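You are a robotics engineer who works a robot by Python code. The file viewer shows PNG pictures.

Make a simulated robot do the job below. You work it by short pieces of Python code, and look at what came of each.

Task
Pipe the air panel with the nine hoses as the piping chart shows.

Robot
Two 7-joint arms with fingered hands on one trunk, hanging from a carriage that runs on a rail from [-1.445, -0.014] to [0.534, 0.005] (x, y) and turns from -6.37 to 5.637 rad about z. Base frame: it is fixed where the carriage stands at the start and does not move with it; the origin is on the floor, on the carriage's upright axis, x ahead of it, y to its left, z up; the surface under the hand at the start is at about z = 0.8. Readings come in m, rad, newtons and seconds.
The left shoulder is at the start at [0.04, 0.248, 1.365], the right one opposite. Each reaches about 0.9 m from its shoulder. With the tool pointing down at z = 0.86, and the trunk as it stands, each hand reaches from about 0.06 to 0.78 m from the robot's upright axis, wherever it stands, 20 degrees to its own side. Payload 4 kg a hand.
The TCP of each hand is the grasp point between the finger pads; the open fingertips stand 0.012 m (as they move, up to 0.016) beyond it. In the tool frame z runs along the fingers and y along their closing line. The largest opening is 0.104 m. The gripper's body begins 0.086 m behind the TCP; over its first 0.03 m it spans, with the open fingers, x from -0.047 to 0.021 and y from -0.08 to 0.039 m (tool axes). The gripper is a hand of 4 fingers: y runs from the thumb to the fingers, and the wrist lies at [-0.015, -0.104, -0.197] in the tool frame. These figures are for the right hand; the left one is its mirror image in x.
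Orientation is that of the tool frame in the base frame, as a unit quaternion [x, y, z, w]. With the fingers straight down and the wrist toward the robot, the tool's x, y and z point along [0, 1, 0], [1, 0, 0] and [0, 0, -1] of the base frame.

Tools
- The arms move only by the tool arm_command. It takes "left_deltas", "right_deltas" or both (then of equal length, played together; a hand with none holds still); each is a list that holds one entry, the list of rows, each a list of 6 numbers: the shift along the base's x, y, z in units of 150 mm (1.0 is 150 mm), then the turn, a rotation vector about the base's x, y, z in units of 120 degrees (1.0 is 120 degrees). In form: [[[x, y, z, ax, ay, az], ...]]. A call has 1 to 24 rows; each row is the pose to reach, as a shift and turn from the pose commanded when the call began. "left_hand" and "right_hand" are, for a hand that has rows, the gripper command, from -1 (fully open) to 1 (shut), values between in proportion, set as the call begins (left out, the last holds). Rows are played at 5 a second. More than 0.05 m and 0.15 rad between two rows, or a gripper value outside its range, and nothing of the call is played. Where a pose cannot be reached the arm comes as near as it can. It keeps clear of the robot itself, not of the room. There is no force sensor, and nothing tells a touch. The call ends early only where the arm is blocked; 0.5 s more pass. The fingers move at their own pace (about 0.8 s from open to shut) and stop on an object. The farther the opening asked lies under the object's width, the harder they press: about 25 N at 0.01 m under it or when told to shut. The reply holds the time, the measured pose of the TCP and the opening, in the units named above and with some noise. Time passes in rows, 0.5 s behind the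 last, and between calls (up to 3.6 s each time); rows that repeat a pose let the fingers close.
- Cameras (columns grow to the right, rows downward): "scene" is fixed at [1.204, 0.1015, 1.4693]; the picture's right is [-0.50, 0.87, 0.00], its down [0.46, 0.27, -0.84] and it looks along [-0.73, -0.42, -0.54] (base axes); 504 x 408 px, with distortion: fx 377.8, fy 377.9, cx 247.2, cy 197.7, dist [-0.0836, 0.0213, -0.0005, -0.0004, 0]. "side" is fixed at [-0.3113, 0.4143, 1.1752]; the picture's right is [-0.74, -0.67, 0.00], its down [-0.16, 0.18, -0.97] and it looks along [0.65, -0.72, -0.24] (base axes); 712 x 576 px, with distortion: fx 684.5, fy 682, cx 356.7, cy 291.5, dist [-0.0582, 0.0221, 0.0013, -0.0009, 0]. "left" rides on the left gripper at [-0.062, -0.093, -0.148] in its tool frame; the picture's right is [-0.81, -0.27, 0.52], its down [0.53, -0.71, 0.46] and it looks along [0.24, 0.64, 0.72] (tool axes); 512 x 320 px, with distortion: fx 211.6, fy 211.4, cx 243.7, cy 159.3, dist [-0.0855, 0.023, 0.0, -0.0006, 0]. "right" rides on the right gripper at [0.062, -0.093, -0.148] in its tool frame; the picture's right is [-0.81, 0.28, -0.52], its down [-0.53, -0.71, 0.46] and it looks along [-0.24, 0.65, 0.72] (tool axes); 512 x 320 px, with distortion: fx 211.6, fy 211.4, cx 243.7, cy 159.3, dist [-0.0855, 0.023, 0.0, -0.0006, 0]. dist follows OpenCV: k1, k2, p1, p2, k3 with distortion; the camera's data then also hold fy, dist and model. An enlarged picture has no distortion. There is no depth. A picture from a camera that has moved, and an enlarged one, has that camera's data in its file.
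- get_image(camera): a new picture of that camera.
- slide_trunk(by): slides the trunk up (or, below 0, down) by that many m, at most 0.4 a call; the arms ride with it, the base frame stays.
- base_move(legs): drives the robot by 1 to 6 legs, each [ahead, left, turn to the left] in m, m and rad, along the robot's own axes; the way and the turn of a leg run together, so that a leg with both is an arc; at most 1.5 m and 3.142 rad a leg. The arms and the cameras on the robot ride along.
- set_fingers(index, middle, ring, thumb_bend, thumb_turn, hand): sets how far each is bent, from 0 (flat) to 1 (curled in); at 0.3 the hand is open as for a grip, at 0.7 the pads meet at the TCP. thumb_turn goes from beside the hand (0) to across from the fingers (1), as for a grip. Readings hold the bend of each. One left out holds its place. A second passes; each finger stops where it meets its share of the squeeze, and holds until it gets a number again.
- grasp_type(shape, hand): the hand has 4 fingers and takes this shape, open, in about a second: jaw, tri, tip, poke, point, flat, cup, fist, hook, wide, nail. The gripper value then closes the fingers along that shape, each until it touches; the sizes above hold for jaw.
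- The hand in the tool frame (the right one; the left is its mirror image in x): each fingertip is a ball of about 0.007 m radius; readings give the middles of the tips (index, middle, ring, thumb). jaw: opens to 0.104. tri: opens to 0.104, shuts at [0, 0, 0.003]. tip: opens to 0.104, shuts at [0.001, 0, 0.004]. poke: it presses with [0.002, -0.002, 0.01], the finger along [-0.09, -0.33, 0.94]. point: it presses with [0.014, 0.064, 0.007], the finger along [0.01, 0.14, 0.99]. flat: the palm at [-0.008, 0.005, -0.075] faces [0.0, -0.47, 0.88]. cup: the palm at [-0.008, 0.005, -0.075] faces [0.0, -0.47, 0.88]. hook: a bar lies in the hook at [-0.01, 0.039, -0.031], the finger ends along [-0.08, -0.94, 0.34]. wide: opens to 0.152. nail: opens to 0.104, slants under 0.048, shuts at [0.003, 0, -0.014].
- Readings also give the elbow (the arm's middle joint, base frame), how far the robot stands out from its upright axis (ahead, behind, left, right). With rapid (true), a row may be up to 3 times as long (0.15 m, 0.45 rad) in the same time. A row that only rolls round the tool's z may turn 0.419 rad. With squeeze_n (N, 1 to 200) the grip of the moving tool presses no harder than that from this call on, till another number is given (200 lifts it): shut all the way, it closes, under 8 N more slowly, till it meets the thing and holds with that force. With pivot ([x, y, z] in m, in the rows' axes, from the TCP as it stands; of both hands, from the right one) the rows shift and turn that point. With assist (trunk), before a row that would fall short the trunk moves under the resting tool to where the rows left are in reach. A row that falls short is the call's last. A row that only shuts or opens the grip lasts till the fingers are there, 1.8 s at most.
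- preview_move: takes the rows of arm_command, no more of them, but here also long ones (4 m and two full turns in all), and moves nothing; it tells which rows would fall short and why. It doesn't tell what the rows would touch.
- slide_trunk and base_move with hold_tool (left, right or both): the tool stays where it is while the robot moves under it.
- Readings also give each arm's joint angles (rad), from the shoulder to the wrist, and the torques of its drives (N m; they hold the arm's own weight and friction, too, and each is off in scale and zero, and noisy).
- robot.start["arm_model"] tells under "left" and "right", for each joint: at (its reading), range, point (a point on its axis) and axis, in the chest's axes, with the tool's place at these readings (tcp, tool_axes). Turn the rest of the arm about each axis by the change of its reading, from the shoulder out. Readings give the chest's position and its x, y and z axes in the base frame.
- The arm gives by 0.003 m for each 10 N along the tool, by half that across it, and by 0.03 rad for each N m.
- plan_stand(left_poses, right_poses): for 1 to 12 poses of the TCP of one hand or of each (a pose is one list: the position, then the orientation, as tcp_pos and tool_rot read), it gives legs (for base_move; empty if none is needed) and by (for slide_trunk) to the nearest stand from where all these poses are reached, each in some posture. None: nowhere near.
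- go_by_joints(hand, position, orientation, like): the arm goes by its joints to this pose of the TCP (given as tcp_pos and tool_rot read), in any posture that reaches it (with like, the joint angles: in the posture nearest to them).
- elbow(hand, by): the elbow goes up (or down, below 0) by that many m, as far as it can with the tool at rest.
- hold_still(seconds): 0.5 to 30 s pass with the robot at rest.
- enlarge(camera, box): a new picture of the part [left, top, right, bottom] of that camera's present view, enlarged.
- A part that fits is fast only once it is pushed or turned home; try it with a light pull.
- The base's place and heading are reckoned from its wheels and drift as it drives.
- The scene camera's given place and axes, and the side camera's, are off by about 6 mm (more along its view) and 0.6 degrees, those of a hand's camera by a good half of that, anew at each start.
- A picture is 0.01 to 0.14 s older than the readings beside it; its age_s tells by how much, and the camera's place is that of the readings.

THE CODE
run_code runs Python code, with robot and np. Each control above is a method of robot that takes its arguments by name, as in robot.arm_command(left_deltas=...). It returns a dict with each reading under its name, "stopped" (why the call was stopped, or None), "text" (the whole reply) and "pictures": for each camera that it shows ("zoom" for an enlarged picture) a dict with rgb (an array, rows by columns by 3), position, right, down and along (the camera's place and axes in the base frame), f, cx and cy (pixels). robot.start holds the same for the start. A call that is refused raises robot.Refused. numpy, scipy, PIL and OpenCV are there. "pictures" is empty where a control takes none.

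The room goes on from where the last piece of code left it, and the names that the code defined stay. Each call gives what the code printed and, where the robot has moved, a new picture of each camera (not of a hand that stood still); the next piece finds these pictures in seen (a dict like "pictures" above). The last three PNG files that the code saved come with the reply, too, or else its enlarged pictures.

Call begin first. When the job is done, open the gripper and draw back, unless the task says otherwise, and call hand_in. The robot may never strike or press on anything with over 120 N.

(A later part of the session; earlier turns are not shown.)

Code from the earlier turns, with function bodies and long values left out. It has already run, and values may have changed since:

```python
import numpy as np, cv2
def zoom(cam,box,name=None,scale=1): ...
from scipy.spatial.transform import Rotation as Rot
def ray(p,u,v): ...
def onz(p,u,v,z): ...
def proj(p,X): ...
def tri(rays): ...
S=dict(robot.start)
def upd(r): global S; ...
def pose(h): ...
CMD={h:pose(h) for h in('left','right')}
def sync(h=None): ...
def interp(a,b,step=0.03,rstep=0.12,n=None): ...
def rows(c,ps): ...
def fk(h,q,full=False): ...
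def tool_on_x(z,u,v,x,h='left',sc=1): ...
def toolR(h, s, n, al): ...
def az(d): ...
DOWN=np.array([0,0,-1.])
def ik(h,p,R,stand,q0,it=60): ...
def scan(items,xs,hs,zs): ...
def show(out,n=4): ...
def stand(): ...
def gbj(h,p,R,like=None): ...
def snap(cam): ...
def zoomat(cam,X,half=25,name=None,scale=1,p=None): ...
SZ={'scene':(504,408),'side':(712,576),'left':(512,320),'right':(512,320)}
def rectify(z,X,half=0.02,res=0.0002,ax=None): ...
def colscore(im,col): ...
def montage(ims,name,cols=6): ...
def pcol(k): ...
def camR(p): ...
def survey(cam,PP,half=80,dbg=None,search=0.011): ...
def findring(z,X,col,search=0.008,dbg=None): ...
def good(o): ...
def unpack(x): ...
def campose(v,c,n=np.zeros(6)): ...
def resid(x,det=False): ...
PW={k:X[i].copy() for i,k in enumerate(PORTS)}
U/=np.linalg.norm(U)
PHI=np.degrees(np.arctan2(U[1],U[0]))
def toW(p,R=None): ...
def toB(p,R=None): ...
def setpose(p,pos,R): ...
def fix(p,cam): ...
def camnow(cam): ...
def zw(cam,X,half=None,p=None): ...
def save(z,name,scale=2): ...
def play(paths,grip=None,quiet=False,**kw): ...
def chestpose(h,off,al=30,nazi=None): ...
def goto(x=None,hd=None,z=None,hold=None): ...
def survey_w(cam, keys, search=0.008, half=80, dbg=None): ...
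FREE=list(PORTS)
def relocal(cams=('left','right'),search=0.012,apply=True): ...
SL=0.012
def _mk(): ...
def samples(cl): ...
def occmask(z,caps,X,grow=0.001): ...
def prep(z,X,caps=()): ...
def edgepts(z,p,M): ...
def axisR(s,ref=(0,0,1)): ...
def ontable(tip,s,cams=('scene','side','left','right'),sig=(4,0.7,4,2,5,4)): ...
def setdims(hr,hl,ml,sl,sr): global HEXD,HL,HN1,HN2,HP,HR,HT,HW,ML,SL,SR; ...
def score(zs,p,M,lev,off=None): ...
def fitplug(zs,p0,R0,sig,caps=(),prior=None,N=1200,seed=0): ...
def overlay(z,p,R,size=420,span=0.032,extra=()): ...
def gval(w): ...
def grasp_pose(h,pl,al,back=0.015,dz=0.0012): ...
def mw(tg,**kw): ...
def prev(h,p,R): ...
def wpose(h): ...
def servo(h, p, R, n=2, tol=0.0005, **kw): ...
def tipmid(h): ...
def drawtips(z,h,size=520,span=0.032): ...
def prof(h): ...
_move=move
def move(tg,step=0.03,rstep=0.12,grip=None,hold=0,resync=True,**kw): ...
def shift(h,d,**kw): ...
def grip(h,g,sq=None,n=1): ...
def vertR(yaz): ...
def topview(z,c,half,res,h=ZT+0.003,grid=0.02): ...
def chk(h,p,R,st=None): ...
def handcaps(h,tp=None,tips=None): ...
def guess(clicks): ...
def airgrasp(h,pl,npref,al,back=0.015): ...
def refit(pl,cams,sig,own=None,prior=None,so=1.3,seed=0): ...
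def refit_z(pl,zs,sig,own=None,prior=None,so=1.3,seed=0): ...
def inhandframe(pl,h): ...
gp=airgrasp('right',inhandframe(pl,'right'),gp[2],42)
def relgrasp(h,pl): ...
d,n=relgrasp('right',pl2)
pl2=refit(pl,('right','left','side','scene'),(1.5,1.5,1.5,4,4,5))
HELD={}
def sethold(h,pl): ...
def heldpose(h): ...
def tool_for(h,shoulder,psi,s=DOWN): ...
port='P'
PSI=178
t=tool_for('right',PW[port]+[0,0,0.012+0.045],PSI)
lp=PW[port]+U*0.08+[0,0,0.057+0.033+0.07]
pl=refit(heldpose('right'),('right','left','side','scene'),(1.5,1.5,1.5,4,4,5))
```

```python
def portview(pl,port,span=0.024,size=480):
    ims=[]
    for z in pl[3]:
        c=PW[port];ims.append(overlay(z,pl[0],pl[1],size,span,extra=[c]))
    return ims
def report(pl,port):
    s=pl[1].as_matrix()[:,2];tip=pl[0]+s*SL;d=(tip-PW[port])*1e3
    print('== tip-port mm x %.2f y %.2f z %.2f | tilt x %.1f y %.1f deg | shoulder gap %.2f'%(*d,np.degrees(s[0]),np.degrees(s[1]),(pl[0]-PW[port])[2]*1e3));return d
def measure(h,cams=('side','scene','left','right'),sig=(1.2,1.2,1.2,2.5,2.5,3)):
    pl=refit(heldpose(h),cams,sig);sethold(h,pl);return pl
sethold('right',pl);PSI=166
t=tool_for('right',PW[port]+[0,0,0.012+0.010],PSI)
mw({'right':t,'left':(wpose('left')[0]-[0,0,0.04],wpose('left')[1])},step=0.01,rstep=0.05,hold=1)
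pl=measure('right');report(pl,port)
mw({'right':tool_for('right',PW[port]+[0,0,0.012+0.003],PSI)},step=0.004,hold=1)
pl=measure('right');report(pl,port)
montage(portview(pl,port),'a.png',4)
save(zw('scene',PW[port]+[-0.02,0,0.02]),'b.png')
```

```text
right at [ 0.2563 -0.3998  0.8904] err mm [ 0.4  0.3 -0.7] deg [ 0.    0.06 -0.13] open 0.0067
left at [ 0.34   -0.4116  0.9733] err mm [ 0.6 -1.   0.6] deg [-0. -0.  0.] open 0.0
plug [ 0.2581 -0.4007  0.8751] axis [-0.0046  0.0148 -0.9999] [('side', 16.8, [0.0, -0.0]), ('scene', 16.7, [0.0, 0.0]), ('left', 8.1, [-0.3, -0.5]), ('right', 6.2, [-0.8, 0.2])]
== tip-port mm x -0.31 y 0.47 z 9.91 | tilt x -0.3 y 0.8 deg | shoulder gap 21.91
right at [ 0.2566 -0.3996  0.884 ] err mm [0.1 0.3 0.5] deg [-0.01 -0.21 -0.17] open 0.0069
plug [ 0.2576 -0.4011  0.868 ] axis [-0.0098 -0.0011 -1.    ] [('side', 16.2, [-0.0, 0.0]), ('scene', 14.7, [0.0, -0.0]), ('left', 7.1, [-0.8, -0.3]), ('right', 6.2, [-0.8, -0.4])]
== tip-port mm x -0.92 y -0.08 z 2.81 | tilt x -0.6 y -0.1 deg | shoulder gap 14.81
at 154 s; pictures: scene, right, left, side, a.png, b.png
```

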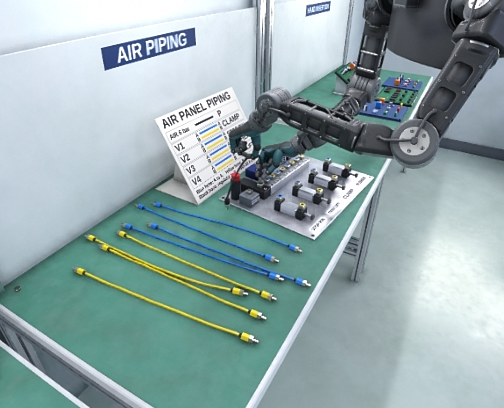

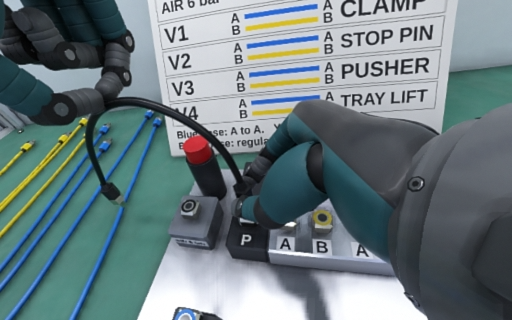

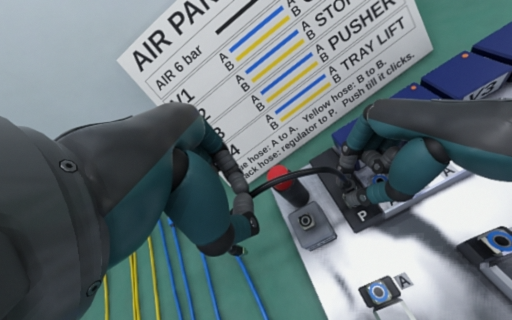

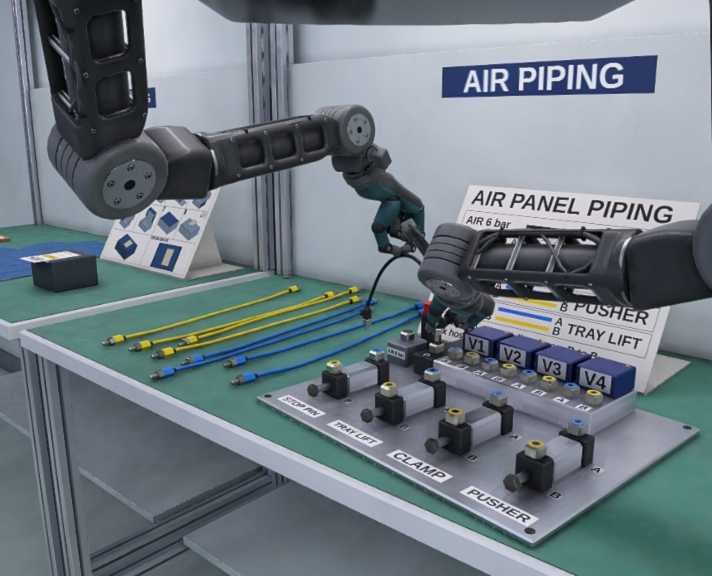

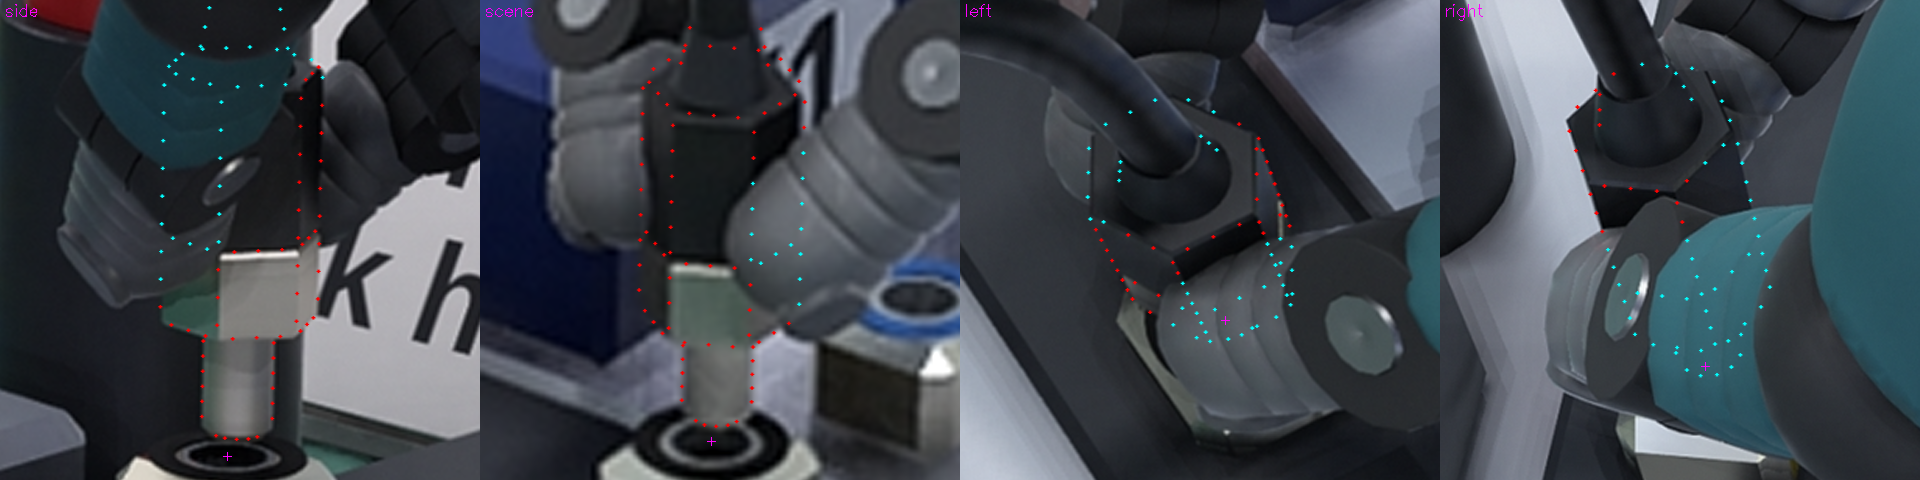

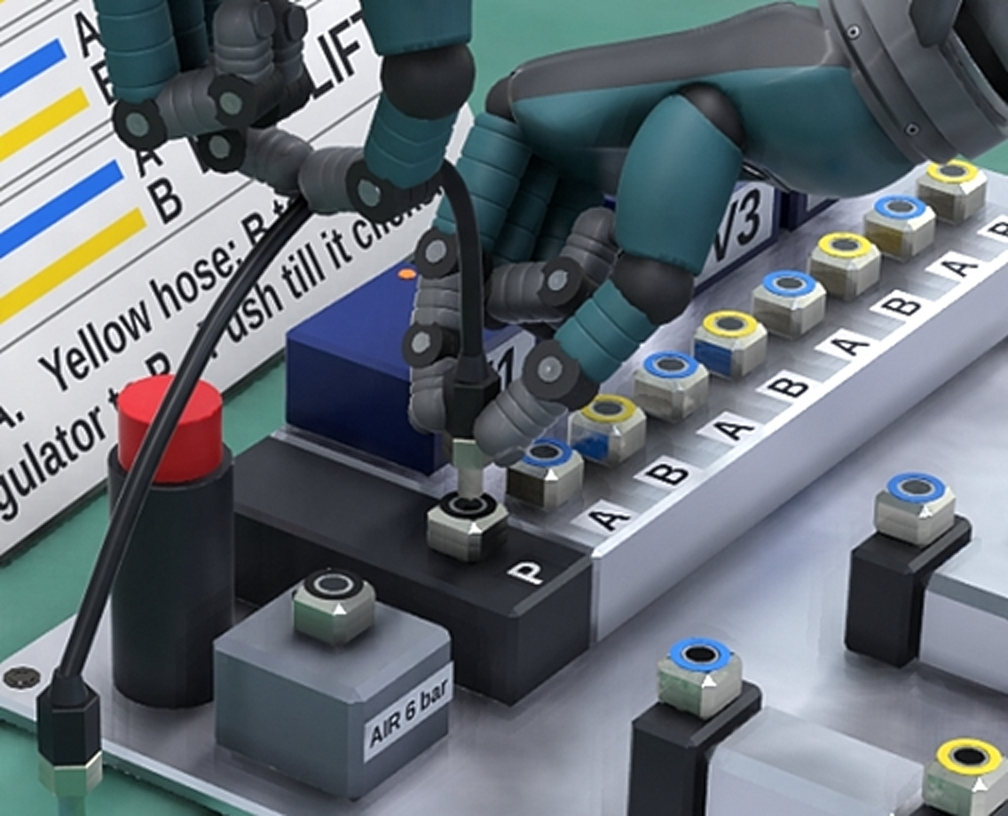

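```python
def step(h,port,d,pl,follow=None):
    d=np.array(d,float)*1e-3;sync()
    tg={h:(CMD[h][0]+d,CMD[h][1])}
    if follow: tg[follow]=(CMD[follow][0]+[0,0,d[2]],CMD[follow][1])
    z0=pose(h)[0];ok=_move(tg,step=0.002,hold=1,quiet=True);print('moved',np.round((pose(h)[0]-z0)*1e3,1),'of',np.round(d*1e3,1),'tq',S[h+'_joint torques'],'tips',np.array(S[h+'_fingertips'])[[0,3]].tolist())
    pl=measure(h,cams=('side','scene'),sig=(1.0,1.0,1.5,2,2,2));return pl,report(pl,port)
ims=[]
pl,d=step('right',port,(0.9,0.05,-1.8),pl,'left');ims+=portview(pl,port)
pl,d=step('right',port,(-d[0],-d[1],-3.5),pl,'left');ims+=portview(pl,port)
montage(ims,'a.png',4)
```

```text
moved [ 0.3 -0.4 -1.9] of [ 0.9  0.  -1.8] tq [5.79, -1.83, 0.81, 6.46, -0.84, 0.33, -0.08] tips [[0.0008, 0.0109, 0.0039], [0.0001, -0.0113, 0.003]]
plug [ 0.2584 -0.4012  0.8663] axis [-0.0039 -0.0105 -0.9999] [('side', 17.0, [-0.0, 0.0]), ('scene', 14.5, [-0.0, -0.0])]
== tip-port mm x -0.06 y -0.33 z 1.16 | tilt x -0.2 y -0.6 deg | shoulder gap 13.16
moved [ 0.3  0.7 -3.2] of [ 0.1  0.3 -3.5] tq [5.74, -2.0, 0.52, 6.32, -0.61, 0.29, -0.15] tips [[0.0008, 0.0109, 0.0039], [0.0, -0.0112, 0.0039]]
plug [ 0.2588 -0.4008  0.8633] axis [-0.0449 -0.0232 -0.9987] [('side', 16.0, [-0.0, 0.0]), ('scene', 16.2, [-0.0, -0.0])]
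== tip-port mm x -0.17 y -0.03 z -1.87 | tilt x -2.6 y -1.3 deg | shoulder gap 10.11
at 157 s; pictures: scene, right, left, side, a.png
```

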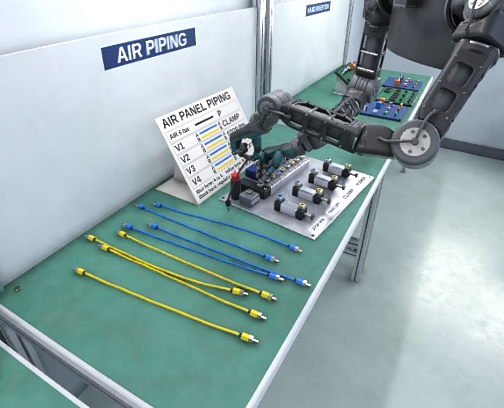

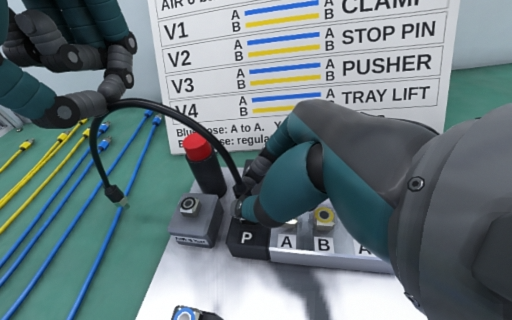

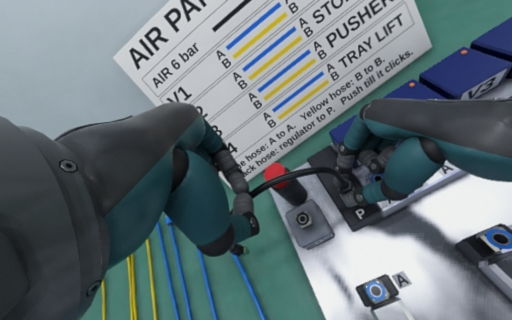

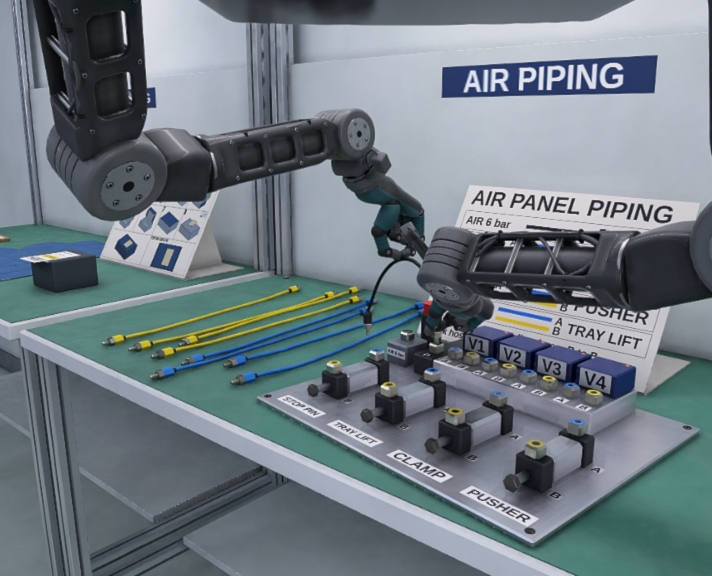

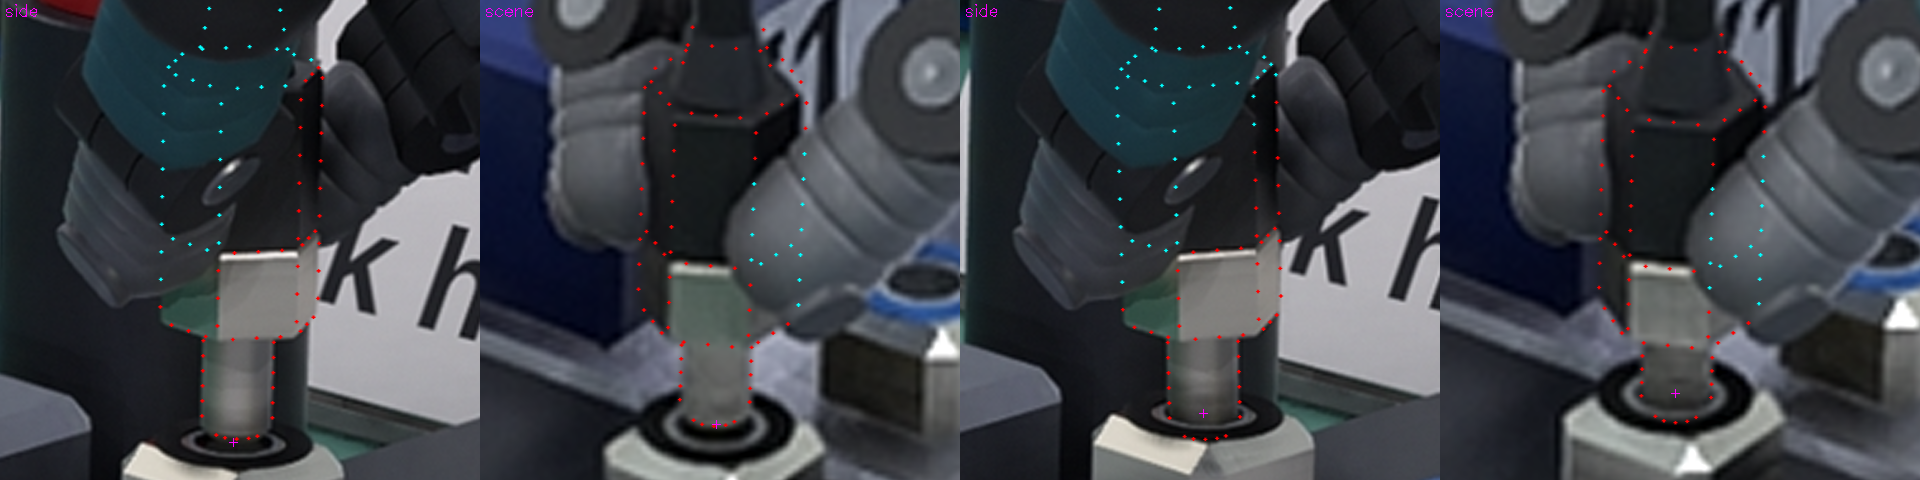

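```python
ZCLIP=[None]
def edgepts(z,p,M):
    cl=np.einsum('nji,nj->ni',M,z['position']-p);P,T,vis=samples(cl)
    if ZCLIP[0] is not None: vis=vis&((np.einsum('nj,nkj->nk',M[:,2],P)+p[:,2:]>ZCLIP[0]+0.0003)|(P[...,2]<=0))
    C=np.stack([z['right'],z['down'],z['along']]);A=C@M
    Pc=np.einsum('nij,nkj->nki',A,P)+((p-z['position'])@C.T)[:,None];Tc=np.einsum('nij,nkj->nki',A,T)
    xy=Pc[...,:2]/Pc[...,2:];t=Tc[...,:2]-xy*Tc[...,2:];ln=np.linalg.norm(t,axis=2);t/=ln[...,None]+1e-9
    return xy*z['f']+[z['cx'],z['cy']],np.stack([-t[...,1],t[...,0]],2),vis,ln
ZCLIP[0]=PW[port][2]
def gripoff(pl,port): return (pl[0]-pl[1].as_matrix()[:,2]*0.015-PW[port])*1e3
ims=[]
for dz in(-3.5,-3.5):
    g=gripoff(pl,port);pl,d=step('right',port,(-0.7*g[0],-0.7*g[1],dz),pl,'left');ims+=portview(pl,port)
montage(ims,'a.png',4)
```

```text
moved [ 0.8  0.1 -1.1] of [-0.7 -0.4 -3.5] tq [4.41, -1.6, 0.7, 4.7, -0.26, 0.11, -0.22] tips [[0.0008, 0.0109, 0.0039], [0.0018, -0.0119, 0.0028]]
plug [ 0.2591 -0.401   0.8613] axis [-0.0452 -0.0218 -0.9987] [('side', 13.0, [0.1, -0.0]), ('scene', 15.0, [0.0, 0.0])]
== tip-port mm x 0.11 y -0.25 z -3.83 | tilt x -2.6 y -1.3 deg | shoulder gap 8.16
moved [-1.1 -0.7 -2.9] of [-0.9 -0.2 -3.5] tq [4.09, -0.84, 0.84, 4.24, -0.1, 0.01, -0.3] tips [[0.0008, 0.0109, 0.0039], [0.0008, -0.0113, 0.003]]
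plug [ 0.2583 -0.4008  0.8592] axis [-0.0449  0.0257 -0.9987] [('side', 13.4, [-0.0, -0.0]), ('scene', 15.3, [-0.0, -0.0])]
== tip-port mm x -0.65 y 0.55 z -5.98 | tilt x -2.6 y 1.5 deg | shoulder gap 6.00
at 161 s; pictures: scene, right, left, side, a.png
```

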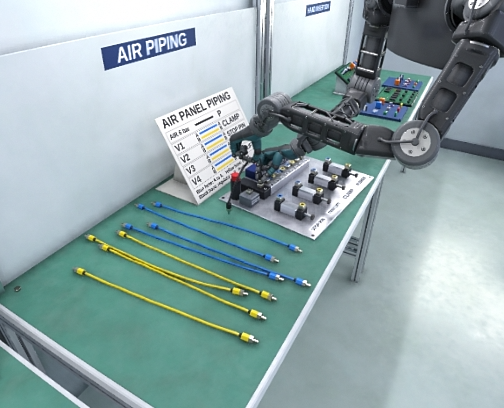

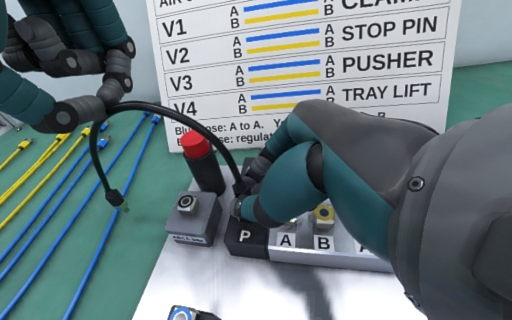

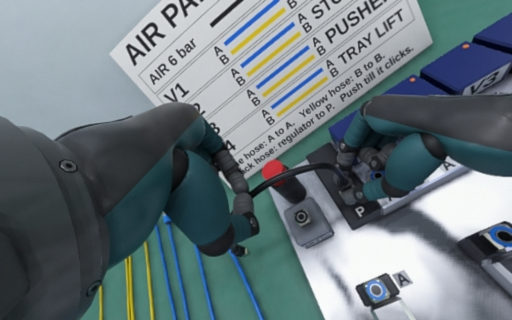

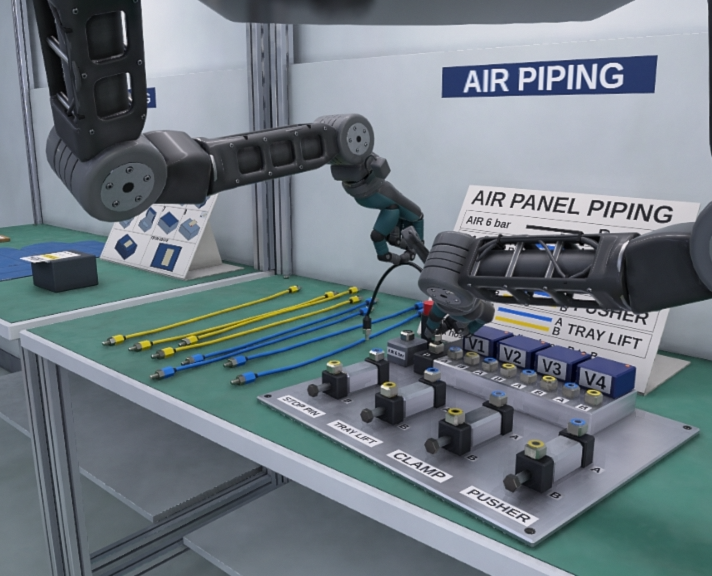

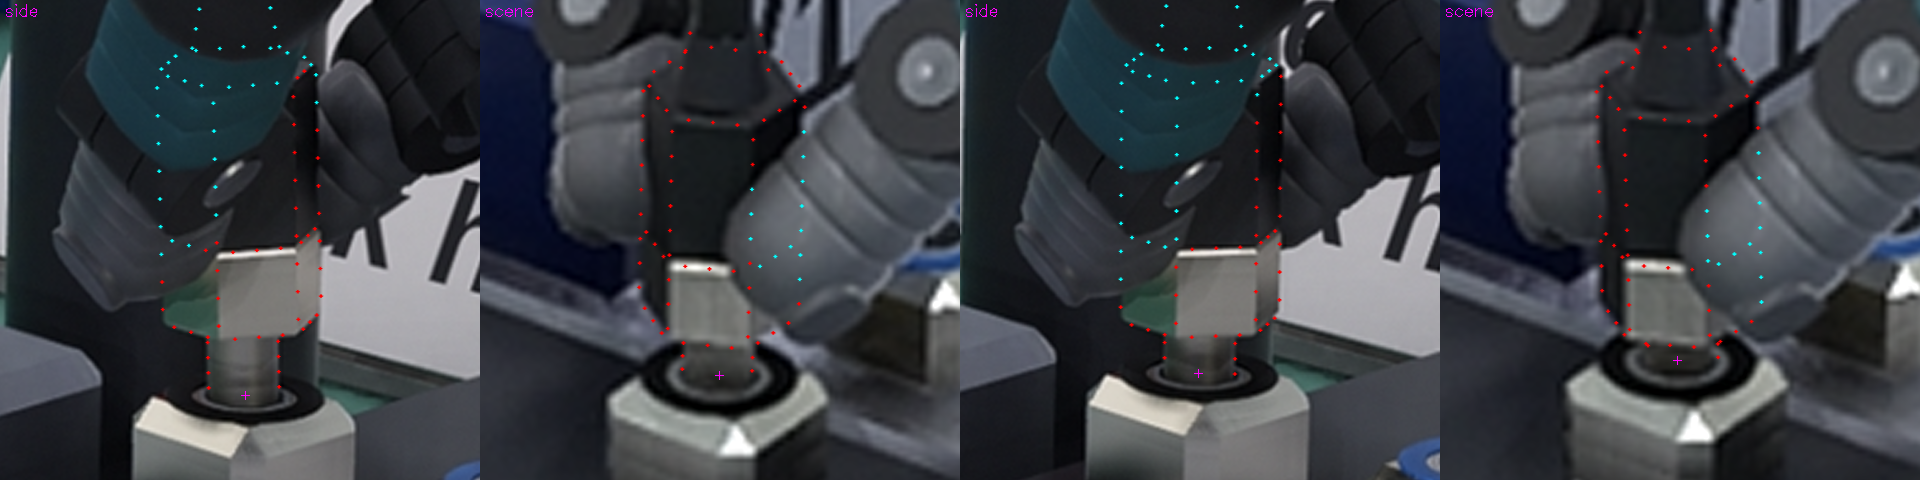

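```python
ims=[]
for dz in(-3.5,-3.5):
    g=gripoff(pl,port);pl,d=step('right',port,(-0.5*g[0],-0.5*g[1],dz),pl);ims+=portview(pl,port)
montage(ims,'a.png',4)
```

```text
moved [ 0.5 -0.9 -2.6] of [-0.3  0.1 -3.5] tq [2.65, -0.75, 0.53, 2.21, 0.24, -0.25, -0.32] tips [[0.0008, 0.0109, 0.0039], [0.0029, -0.0106, 0.0035]]
plug [ 0.2588 -0.4013  0.8581] axis [-0.0619  0.028  -0.9977] [('side', 12.5, [-0.0, -0.0]), ('scene', 16.9, [0.0, 0.0])]
== tip-port mm x -0.39 y 0.09 z -7.01 | tilt x -3.5 y 1.6 deg | shoulder gap 4.96
moved [0.5 1.1 0. ] of [-0.6  0.3 -3.5] tq [0.94, 0.43, 0.15, 0.97, 0.73, -0.47, -0.48] tips [[0.0006, 0.0103, 0.0034], [0.002, -0.0125, 0.0025]]
plug [ 0.2587 -0.4013  0.8575] axis [-0.0817  0.0314 -0.9962] [('side', 11.7, [0.0, -0.0]), ('scene', 17.4, [0.0, 0.0])]
== tip-port mm x -0.66 y 0.15 z -7.58 | tilt x -4.7 y 1.8 deg | shoulder gap 4.37
at 163 s; pictures: scene, side, a.png
```

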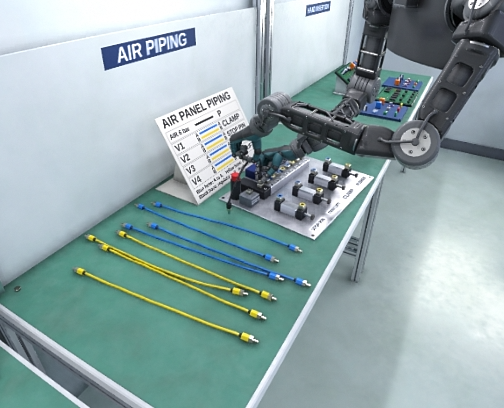

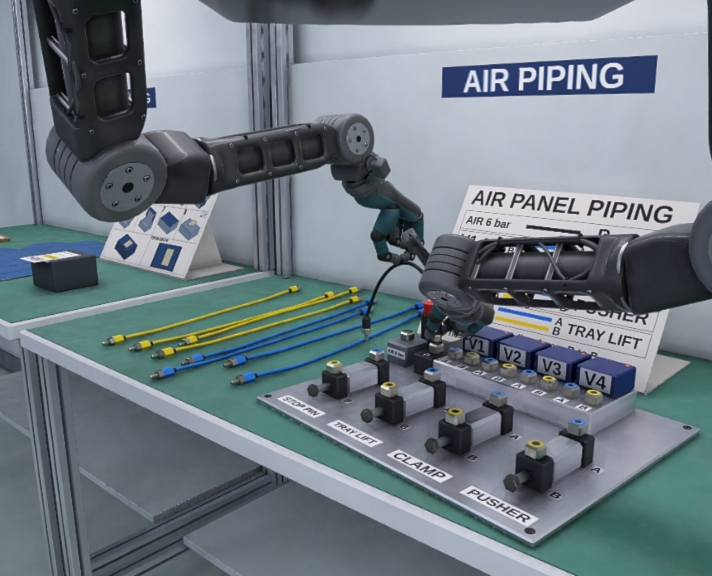

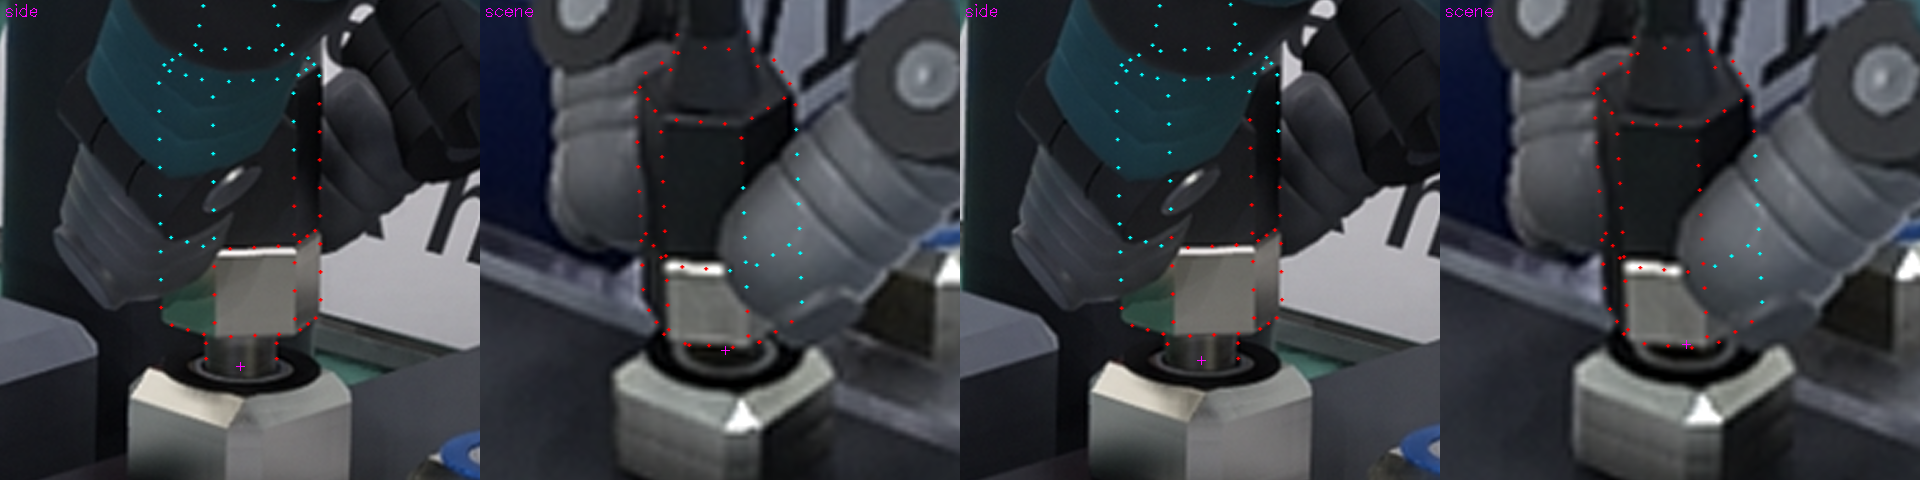

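```python
def wrench(h,t0,t1=None,moment=False):
    t1=np.array(S[h+'_joint torques'] if t1 is None else t1);T,Rc,P,A=fk(h,S[h+'_joint angles'],True);Rb=np.array(S['chest axes']).T
    J=np.vstack([Rb@np.cross(A,T-P).T,Rb@A.T]);w=1/np.array([0.7,0.7,0.5,0.5,0.15,0.15,0.1]);dt=-(t1-np.array(t0))
    Jm=J if moment else J[:3];x=np.linalg.lstsq((Jm*w).T,dt*w,rcond=None)[0];return x,np.round(Jm.T@x-dt,2)
T0=[5.77,-1.9,0.66,6.4,-0.72,0.31,-0.11]
print(wrench('right',T0),wrench('right',T0,moment=True))
save(zw('side',PW[port]+[-0.03,0,0.02]),'a.png',1.5);save(zw('scene',PW[port]+[-0.02,0,0.02]),'b.png')
```

```text
(array([-0.3116,  0.5122, 12.0516]), array([ 0.03,  0.07,  0.16,  0.21,  0.08, -0.  , -0.01])) (array([ 0.4037,  0.8215, 11.0794, -0.2614, -0.0651, -0.1576]), array([-0.03, -0.03,  0.02,  0.  , -0.  ,  0.  , -0.  ]))
at 163 s; pictures: a.png, b.png
```

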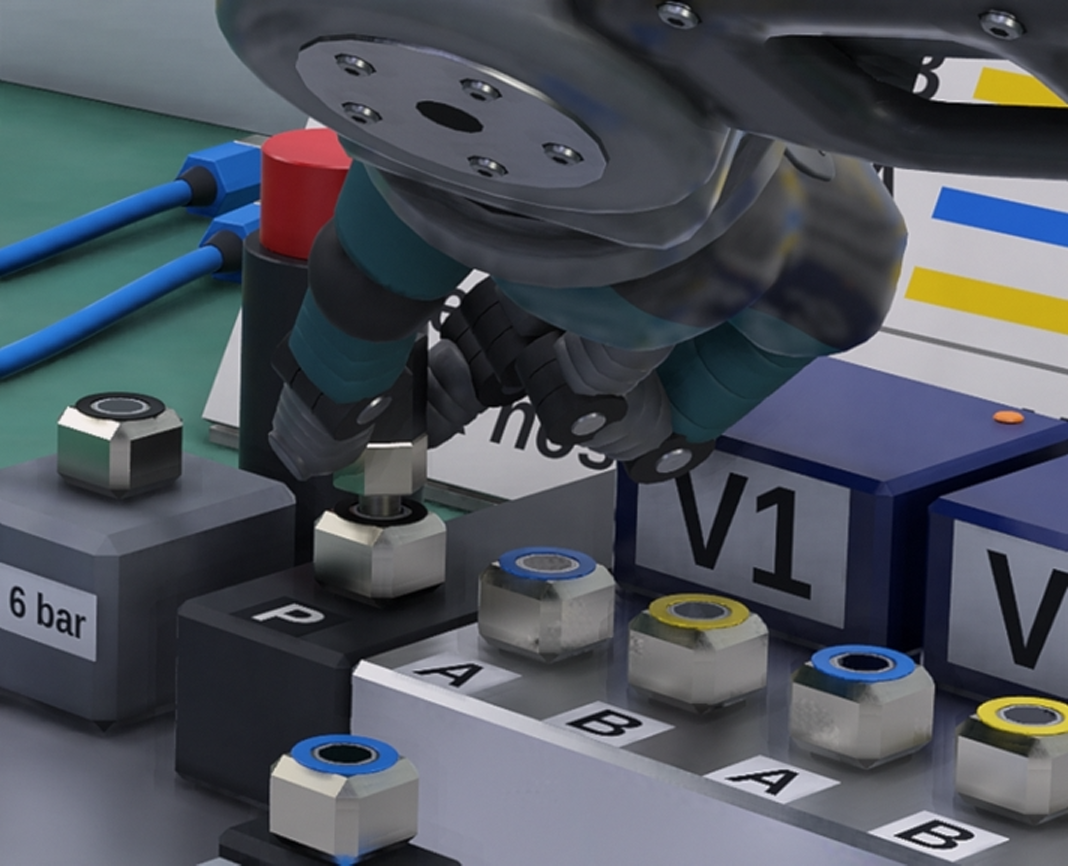

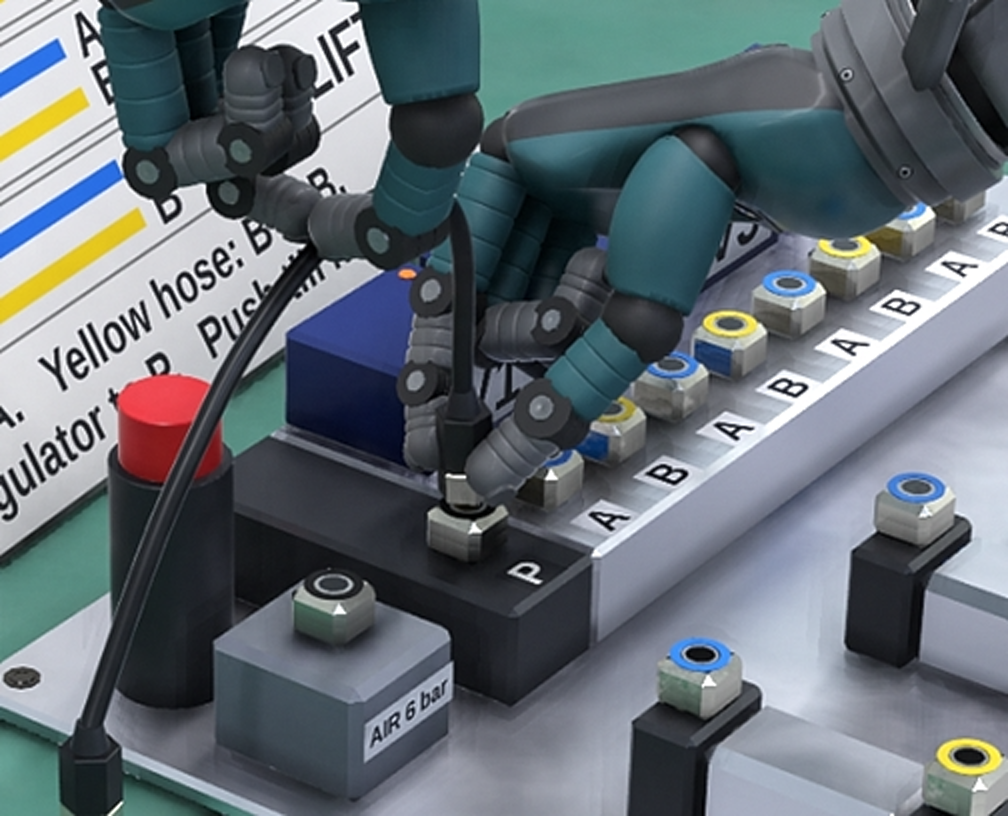

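```python
def step(h,port,d,pl,follow=None):
    d=np.array(d,float)*1e-3;sync()
    tg={h:(CMD[h][0]+d,CMD[h][1])}
    if follow: tg[follow]=(CMD[follow][0]+[0,0,d[2]],CMD[follow][1])
    z0=pose(h)[0];ok=_move(tg,step=0.002,hold=1,quiet=True);print('moved',np.round((pose(h)[0]-z0)*1e3,1),'of',np.round(d*1e3,1),'F',np.round(wrench(h,T0)[0],1),'tips',np.array(S[h+'_fingertips'])[[0,3]].tolist())
    pl=measure(h,cams=('side','scene'),sig=(1.0,1.0,2,2,2,2));return pl,report(pl,port)
ims=[]
for dz in(-2.5,-3):
    g=gripoff(pl,port);pl,d=step('right',port,(-g[0]-0.3,-g[1]+0.2,dz),pl);ims+=portview(pl,port)
montage(ims,'a.png',4)
```

```text
moved [-1.8 -0.1 -4.4] of [-1.8  0.9 -2.5] F [ 0.3 -0.1 10.7] tips [[0.0006, 0.0103, 0.0034], [0.002, -0.0125, 0.0025]]
plug [ 0.2579 -0.4007  0.8529] axis [-0.0443  0.0284 -0.9986] [('side', 10.3, [0.0, -0.0]), ('scene', 15.6, [0.0, 0.0])]
== tip-port mm x -1.05 y 0.72 z -12.20 | tilt x -2.5 y 1.6 deg | shoulder gap -0.22
moved [ 0.1  0.1 -0.3] of [-0.4  0.2 -3. ] F [ 1.4 -0.4 14.4] tips [[0.0006, 0.0103, 0.0034], [0.0011, -0.0126, 0.0034]]
plug [ 0.2581 -0.4009  0.8526] axis [-0.0367  0.0029 -0.9993] [('side', 10.5, [0.0, -0.0]), ('scene', 15.8, [-0.0, 0.0])]
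== tip-port mm x -0.69 y 0.18 z -12.53 | tilt x -2.1 y 0.2 deg | shoulder gap -0.54
at 166 s; pictures: scene, right, side, a.png
```

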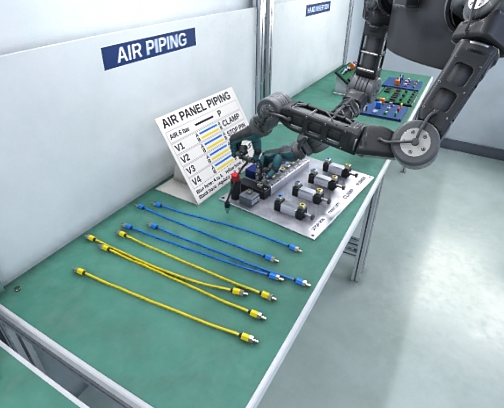

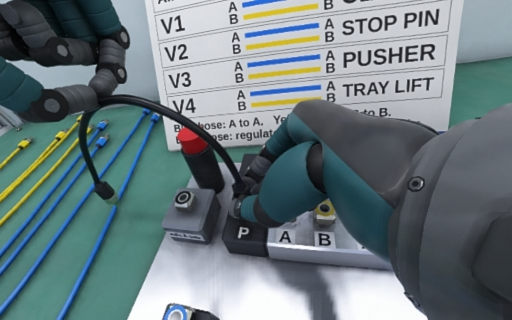

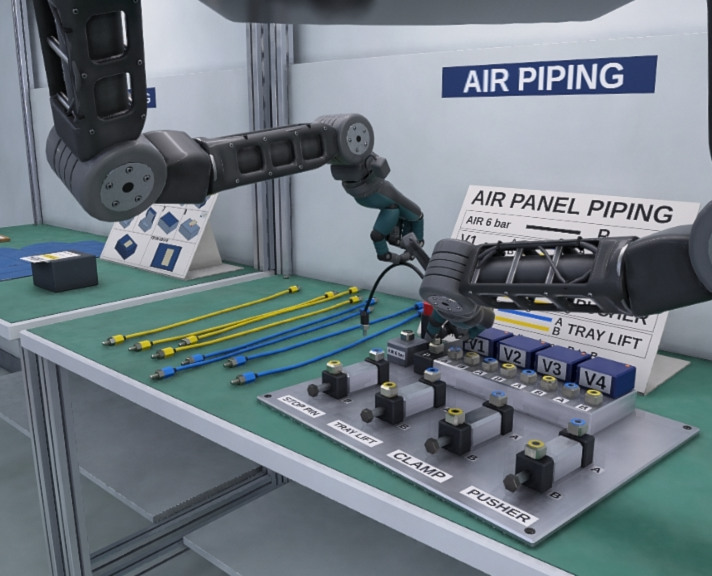

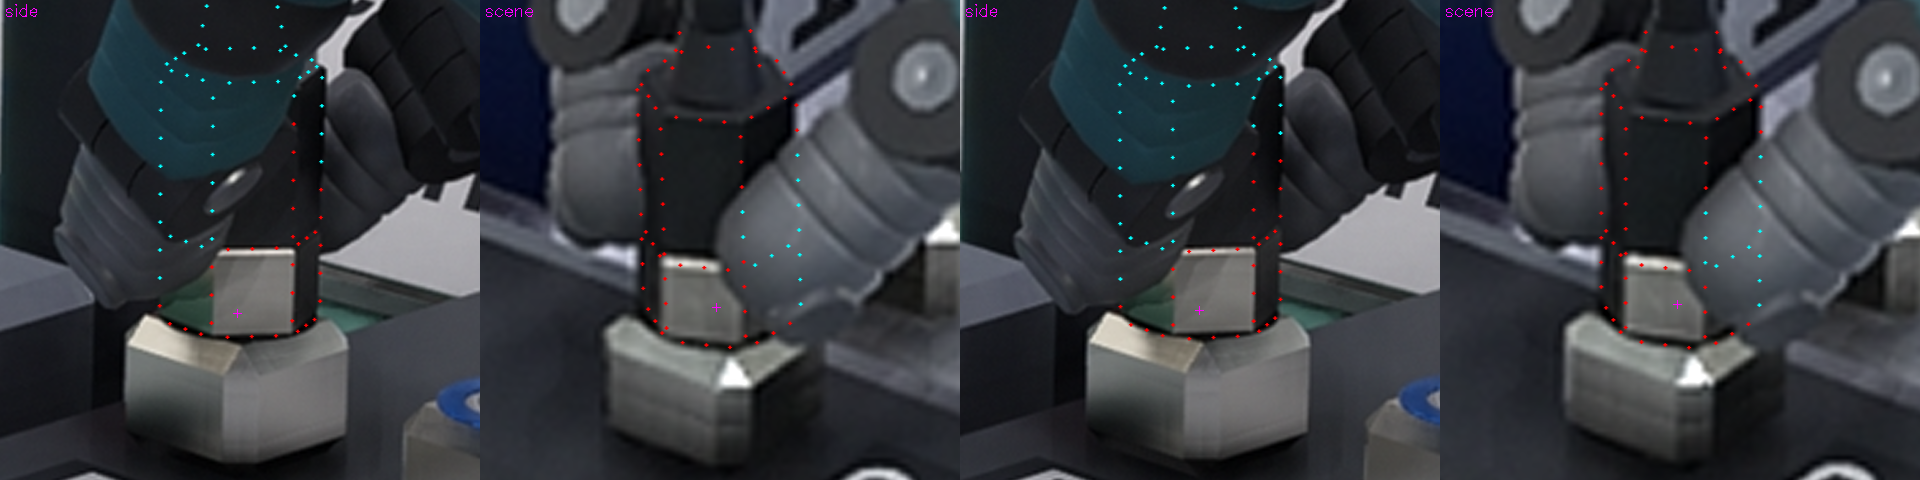

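```python
ims=[]
for dz in(6,4,3):
    pl,d=step('right',port,(0.0,0.0,dz),pl)
montage(portview(pl,port),'a.png',4)
```

```text
moved [0.1 0.2 0.3] of [0. 0. 6.] F [ 2.4 -2.1  5.5] tips [[0.0006, 0.0103, 0.0034], [0.0011, -0.0126, 0.0034]]
plug [ 0.2584 -0.4006  0.8524] axis [-0.0092  0.0221 -0.9997] [('side', 10.3, [0.0, -0.0]), ('scene', 16.6, [0.0, 0.0])]
== tip-port mm x -0.15 y 0.66 z -12.81 | tilt x -0.5 y 1.3 deg | shoulder gap -0.82
moved [-1.3 -0.5  1.3] of [0. 0. 4.] F [ 6.2 -2.8 -3.1] tips [[0.0006, 0.0103, 0.0034], [0.0002, -0.0117, 0.0027]]
plug [ 0.2583 -0.4008  0.8527] axis [ 0.001  -0.0043 -1.    ] [('side', 10.5, [0.0, -0.0]), ('scene', 18.0, [0.0, 0.1])]
== tip-port mm x -0.10 y 0.16 z -12.48 | tilt x 0.1 y -0.2 deg | shoulder gap -0.48
moved [0.2 3.  1.7] of [0. 0. 3.] F [ 5.1 -1.5 -4.7] tips [[0.0017, 0.0109, 0.0041], [-0.0014, -0.012, 0.0027]]
plug [ 0.2576 -0.4004  0.8532] axis [ 0.012  -0.0408 -0.9991] [('side', 9.8, [-0.0, 0.0]), ('scene', 19.3, [-0.0, -0.0])]
== tip-port mm x -0.64 y 0.11 z -11.99 | tilt x 0.7 y -2.3 deg | shoulder gap -0.00
at 168 s; pictures: scene, right, side, a.png
```

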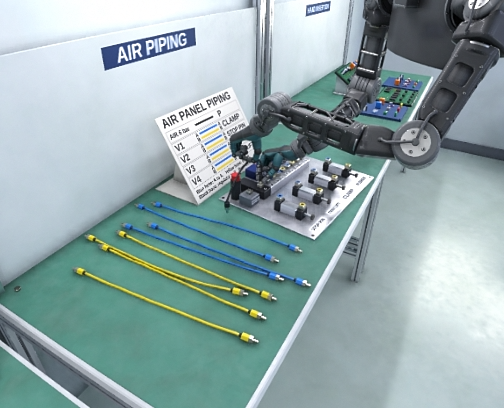

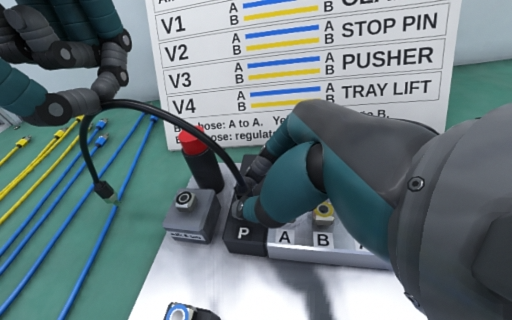

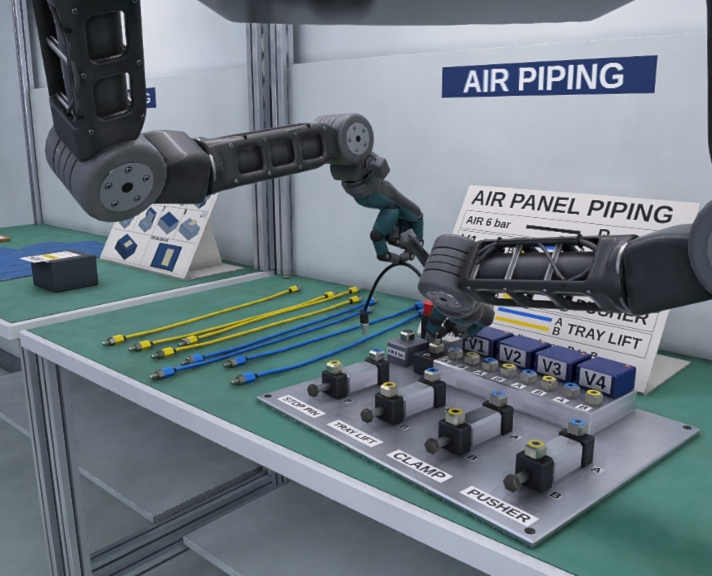

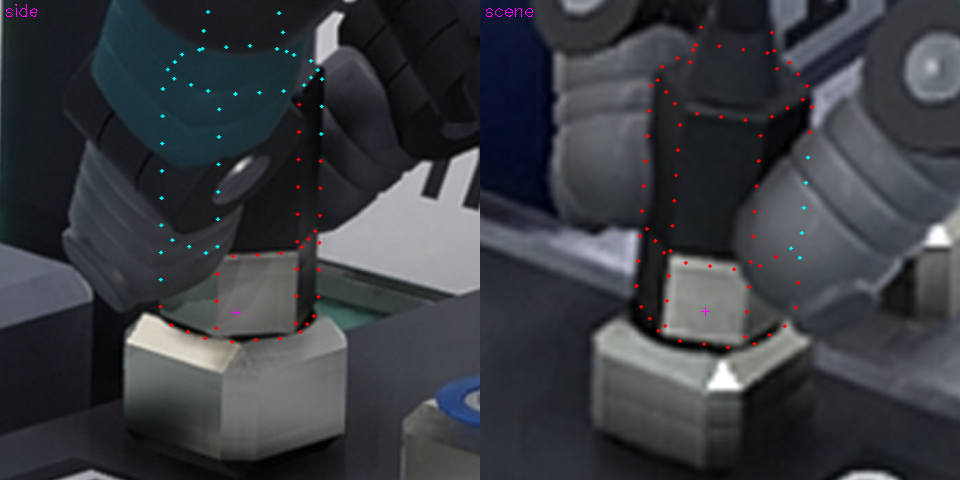

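```python
shift('right',[0.001,-0.001,-0.004],step=0.002);print(wrench('right',T0)[0])
grip('right',gval(0.022),200,n=4)
shift('right',az(PSI)*0.012+[0,0,0.012],step=0.006)
shift('right',az(PSI)*0.05+[0,0.01,0.05],step=0.02)
FREE.remove('P');ZCLIP[0]=None
plP=refit((PW['P'],pl[1]),('side','scene','right','left'),(0.5,0.5,1,2,2,4));report(plP,'P')
a=45
ps=[toB(PW['P']+az(PHI+a*t)*(0.081-0.02*t)+[0,0,0.106+0.035*t],vertR(PHI-90+a*t)) for t in np.linspace(0.08,1,13)]
sync();play({'left':ps+[ps[-1]]*5})
montage(portview(plP,'P'),'a.png',4)
```

```text
right at [ 0.2567 -0.3981  0.8691] err mm [ 0.5 -0.1  2.2] deg [ 0.15 -0.02 -0.07] open 0.0057
[1.8087 0.886  3.0147]
right open 0.0244 [[0.0004, 0.0178, 0.0042], [0.0001, -0.0198, 0.0025]] dev [-2.3  0.4 -1.3]
right at [ 0.2434 -0.3965  0.8789] err mm [ 0.6 -1.7 -0.9] deg [0. 0. 0.] open 0.0244
right at [ 0.1943 -0.3737  0.9299] err mm [-0.6  0.7  1. ] deg [ 0.07 -0.01  0.15] open 0.0244
plug [ 0.258  -0.4004  0.853 ] axis [ 0.0079 -0.0144 -0.9999] [('side', 24.5, [-0.0, 0.1]), ('scene', 22.4, [-0.1, -0.0]), ('right', 18.1, [0.2, 0.5]), ('left', 15.6, [0.9, -0.4])]
== tip-port mm x -0.30 y 0.42 z -12.18 | tilt x 0.5 y -0.8 deg | shoulder gap -0.18
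left at [ 0.3066 -0.3647  0.9919] err mm [-0.5 -0.9 -1.9] deg [ 0.11  0.04 -0.13] open 0.0
at 177 s; pictures: scene, right, left, side, a.png
```

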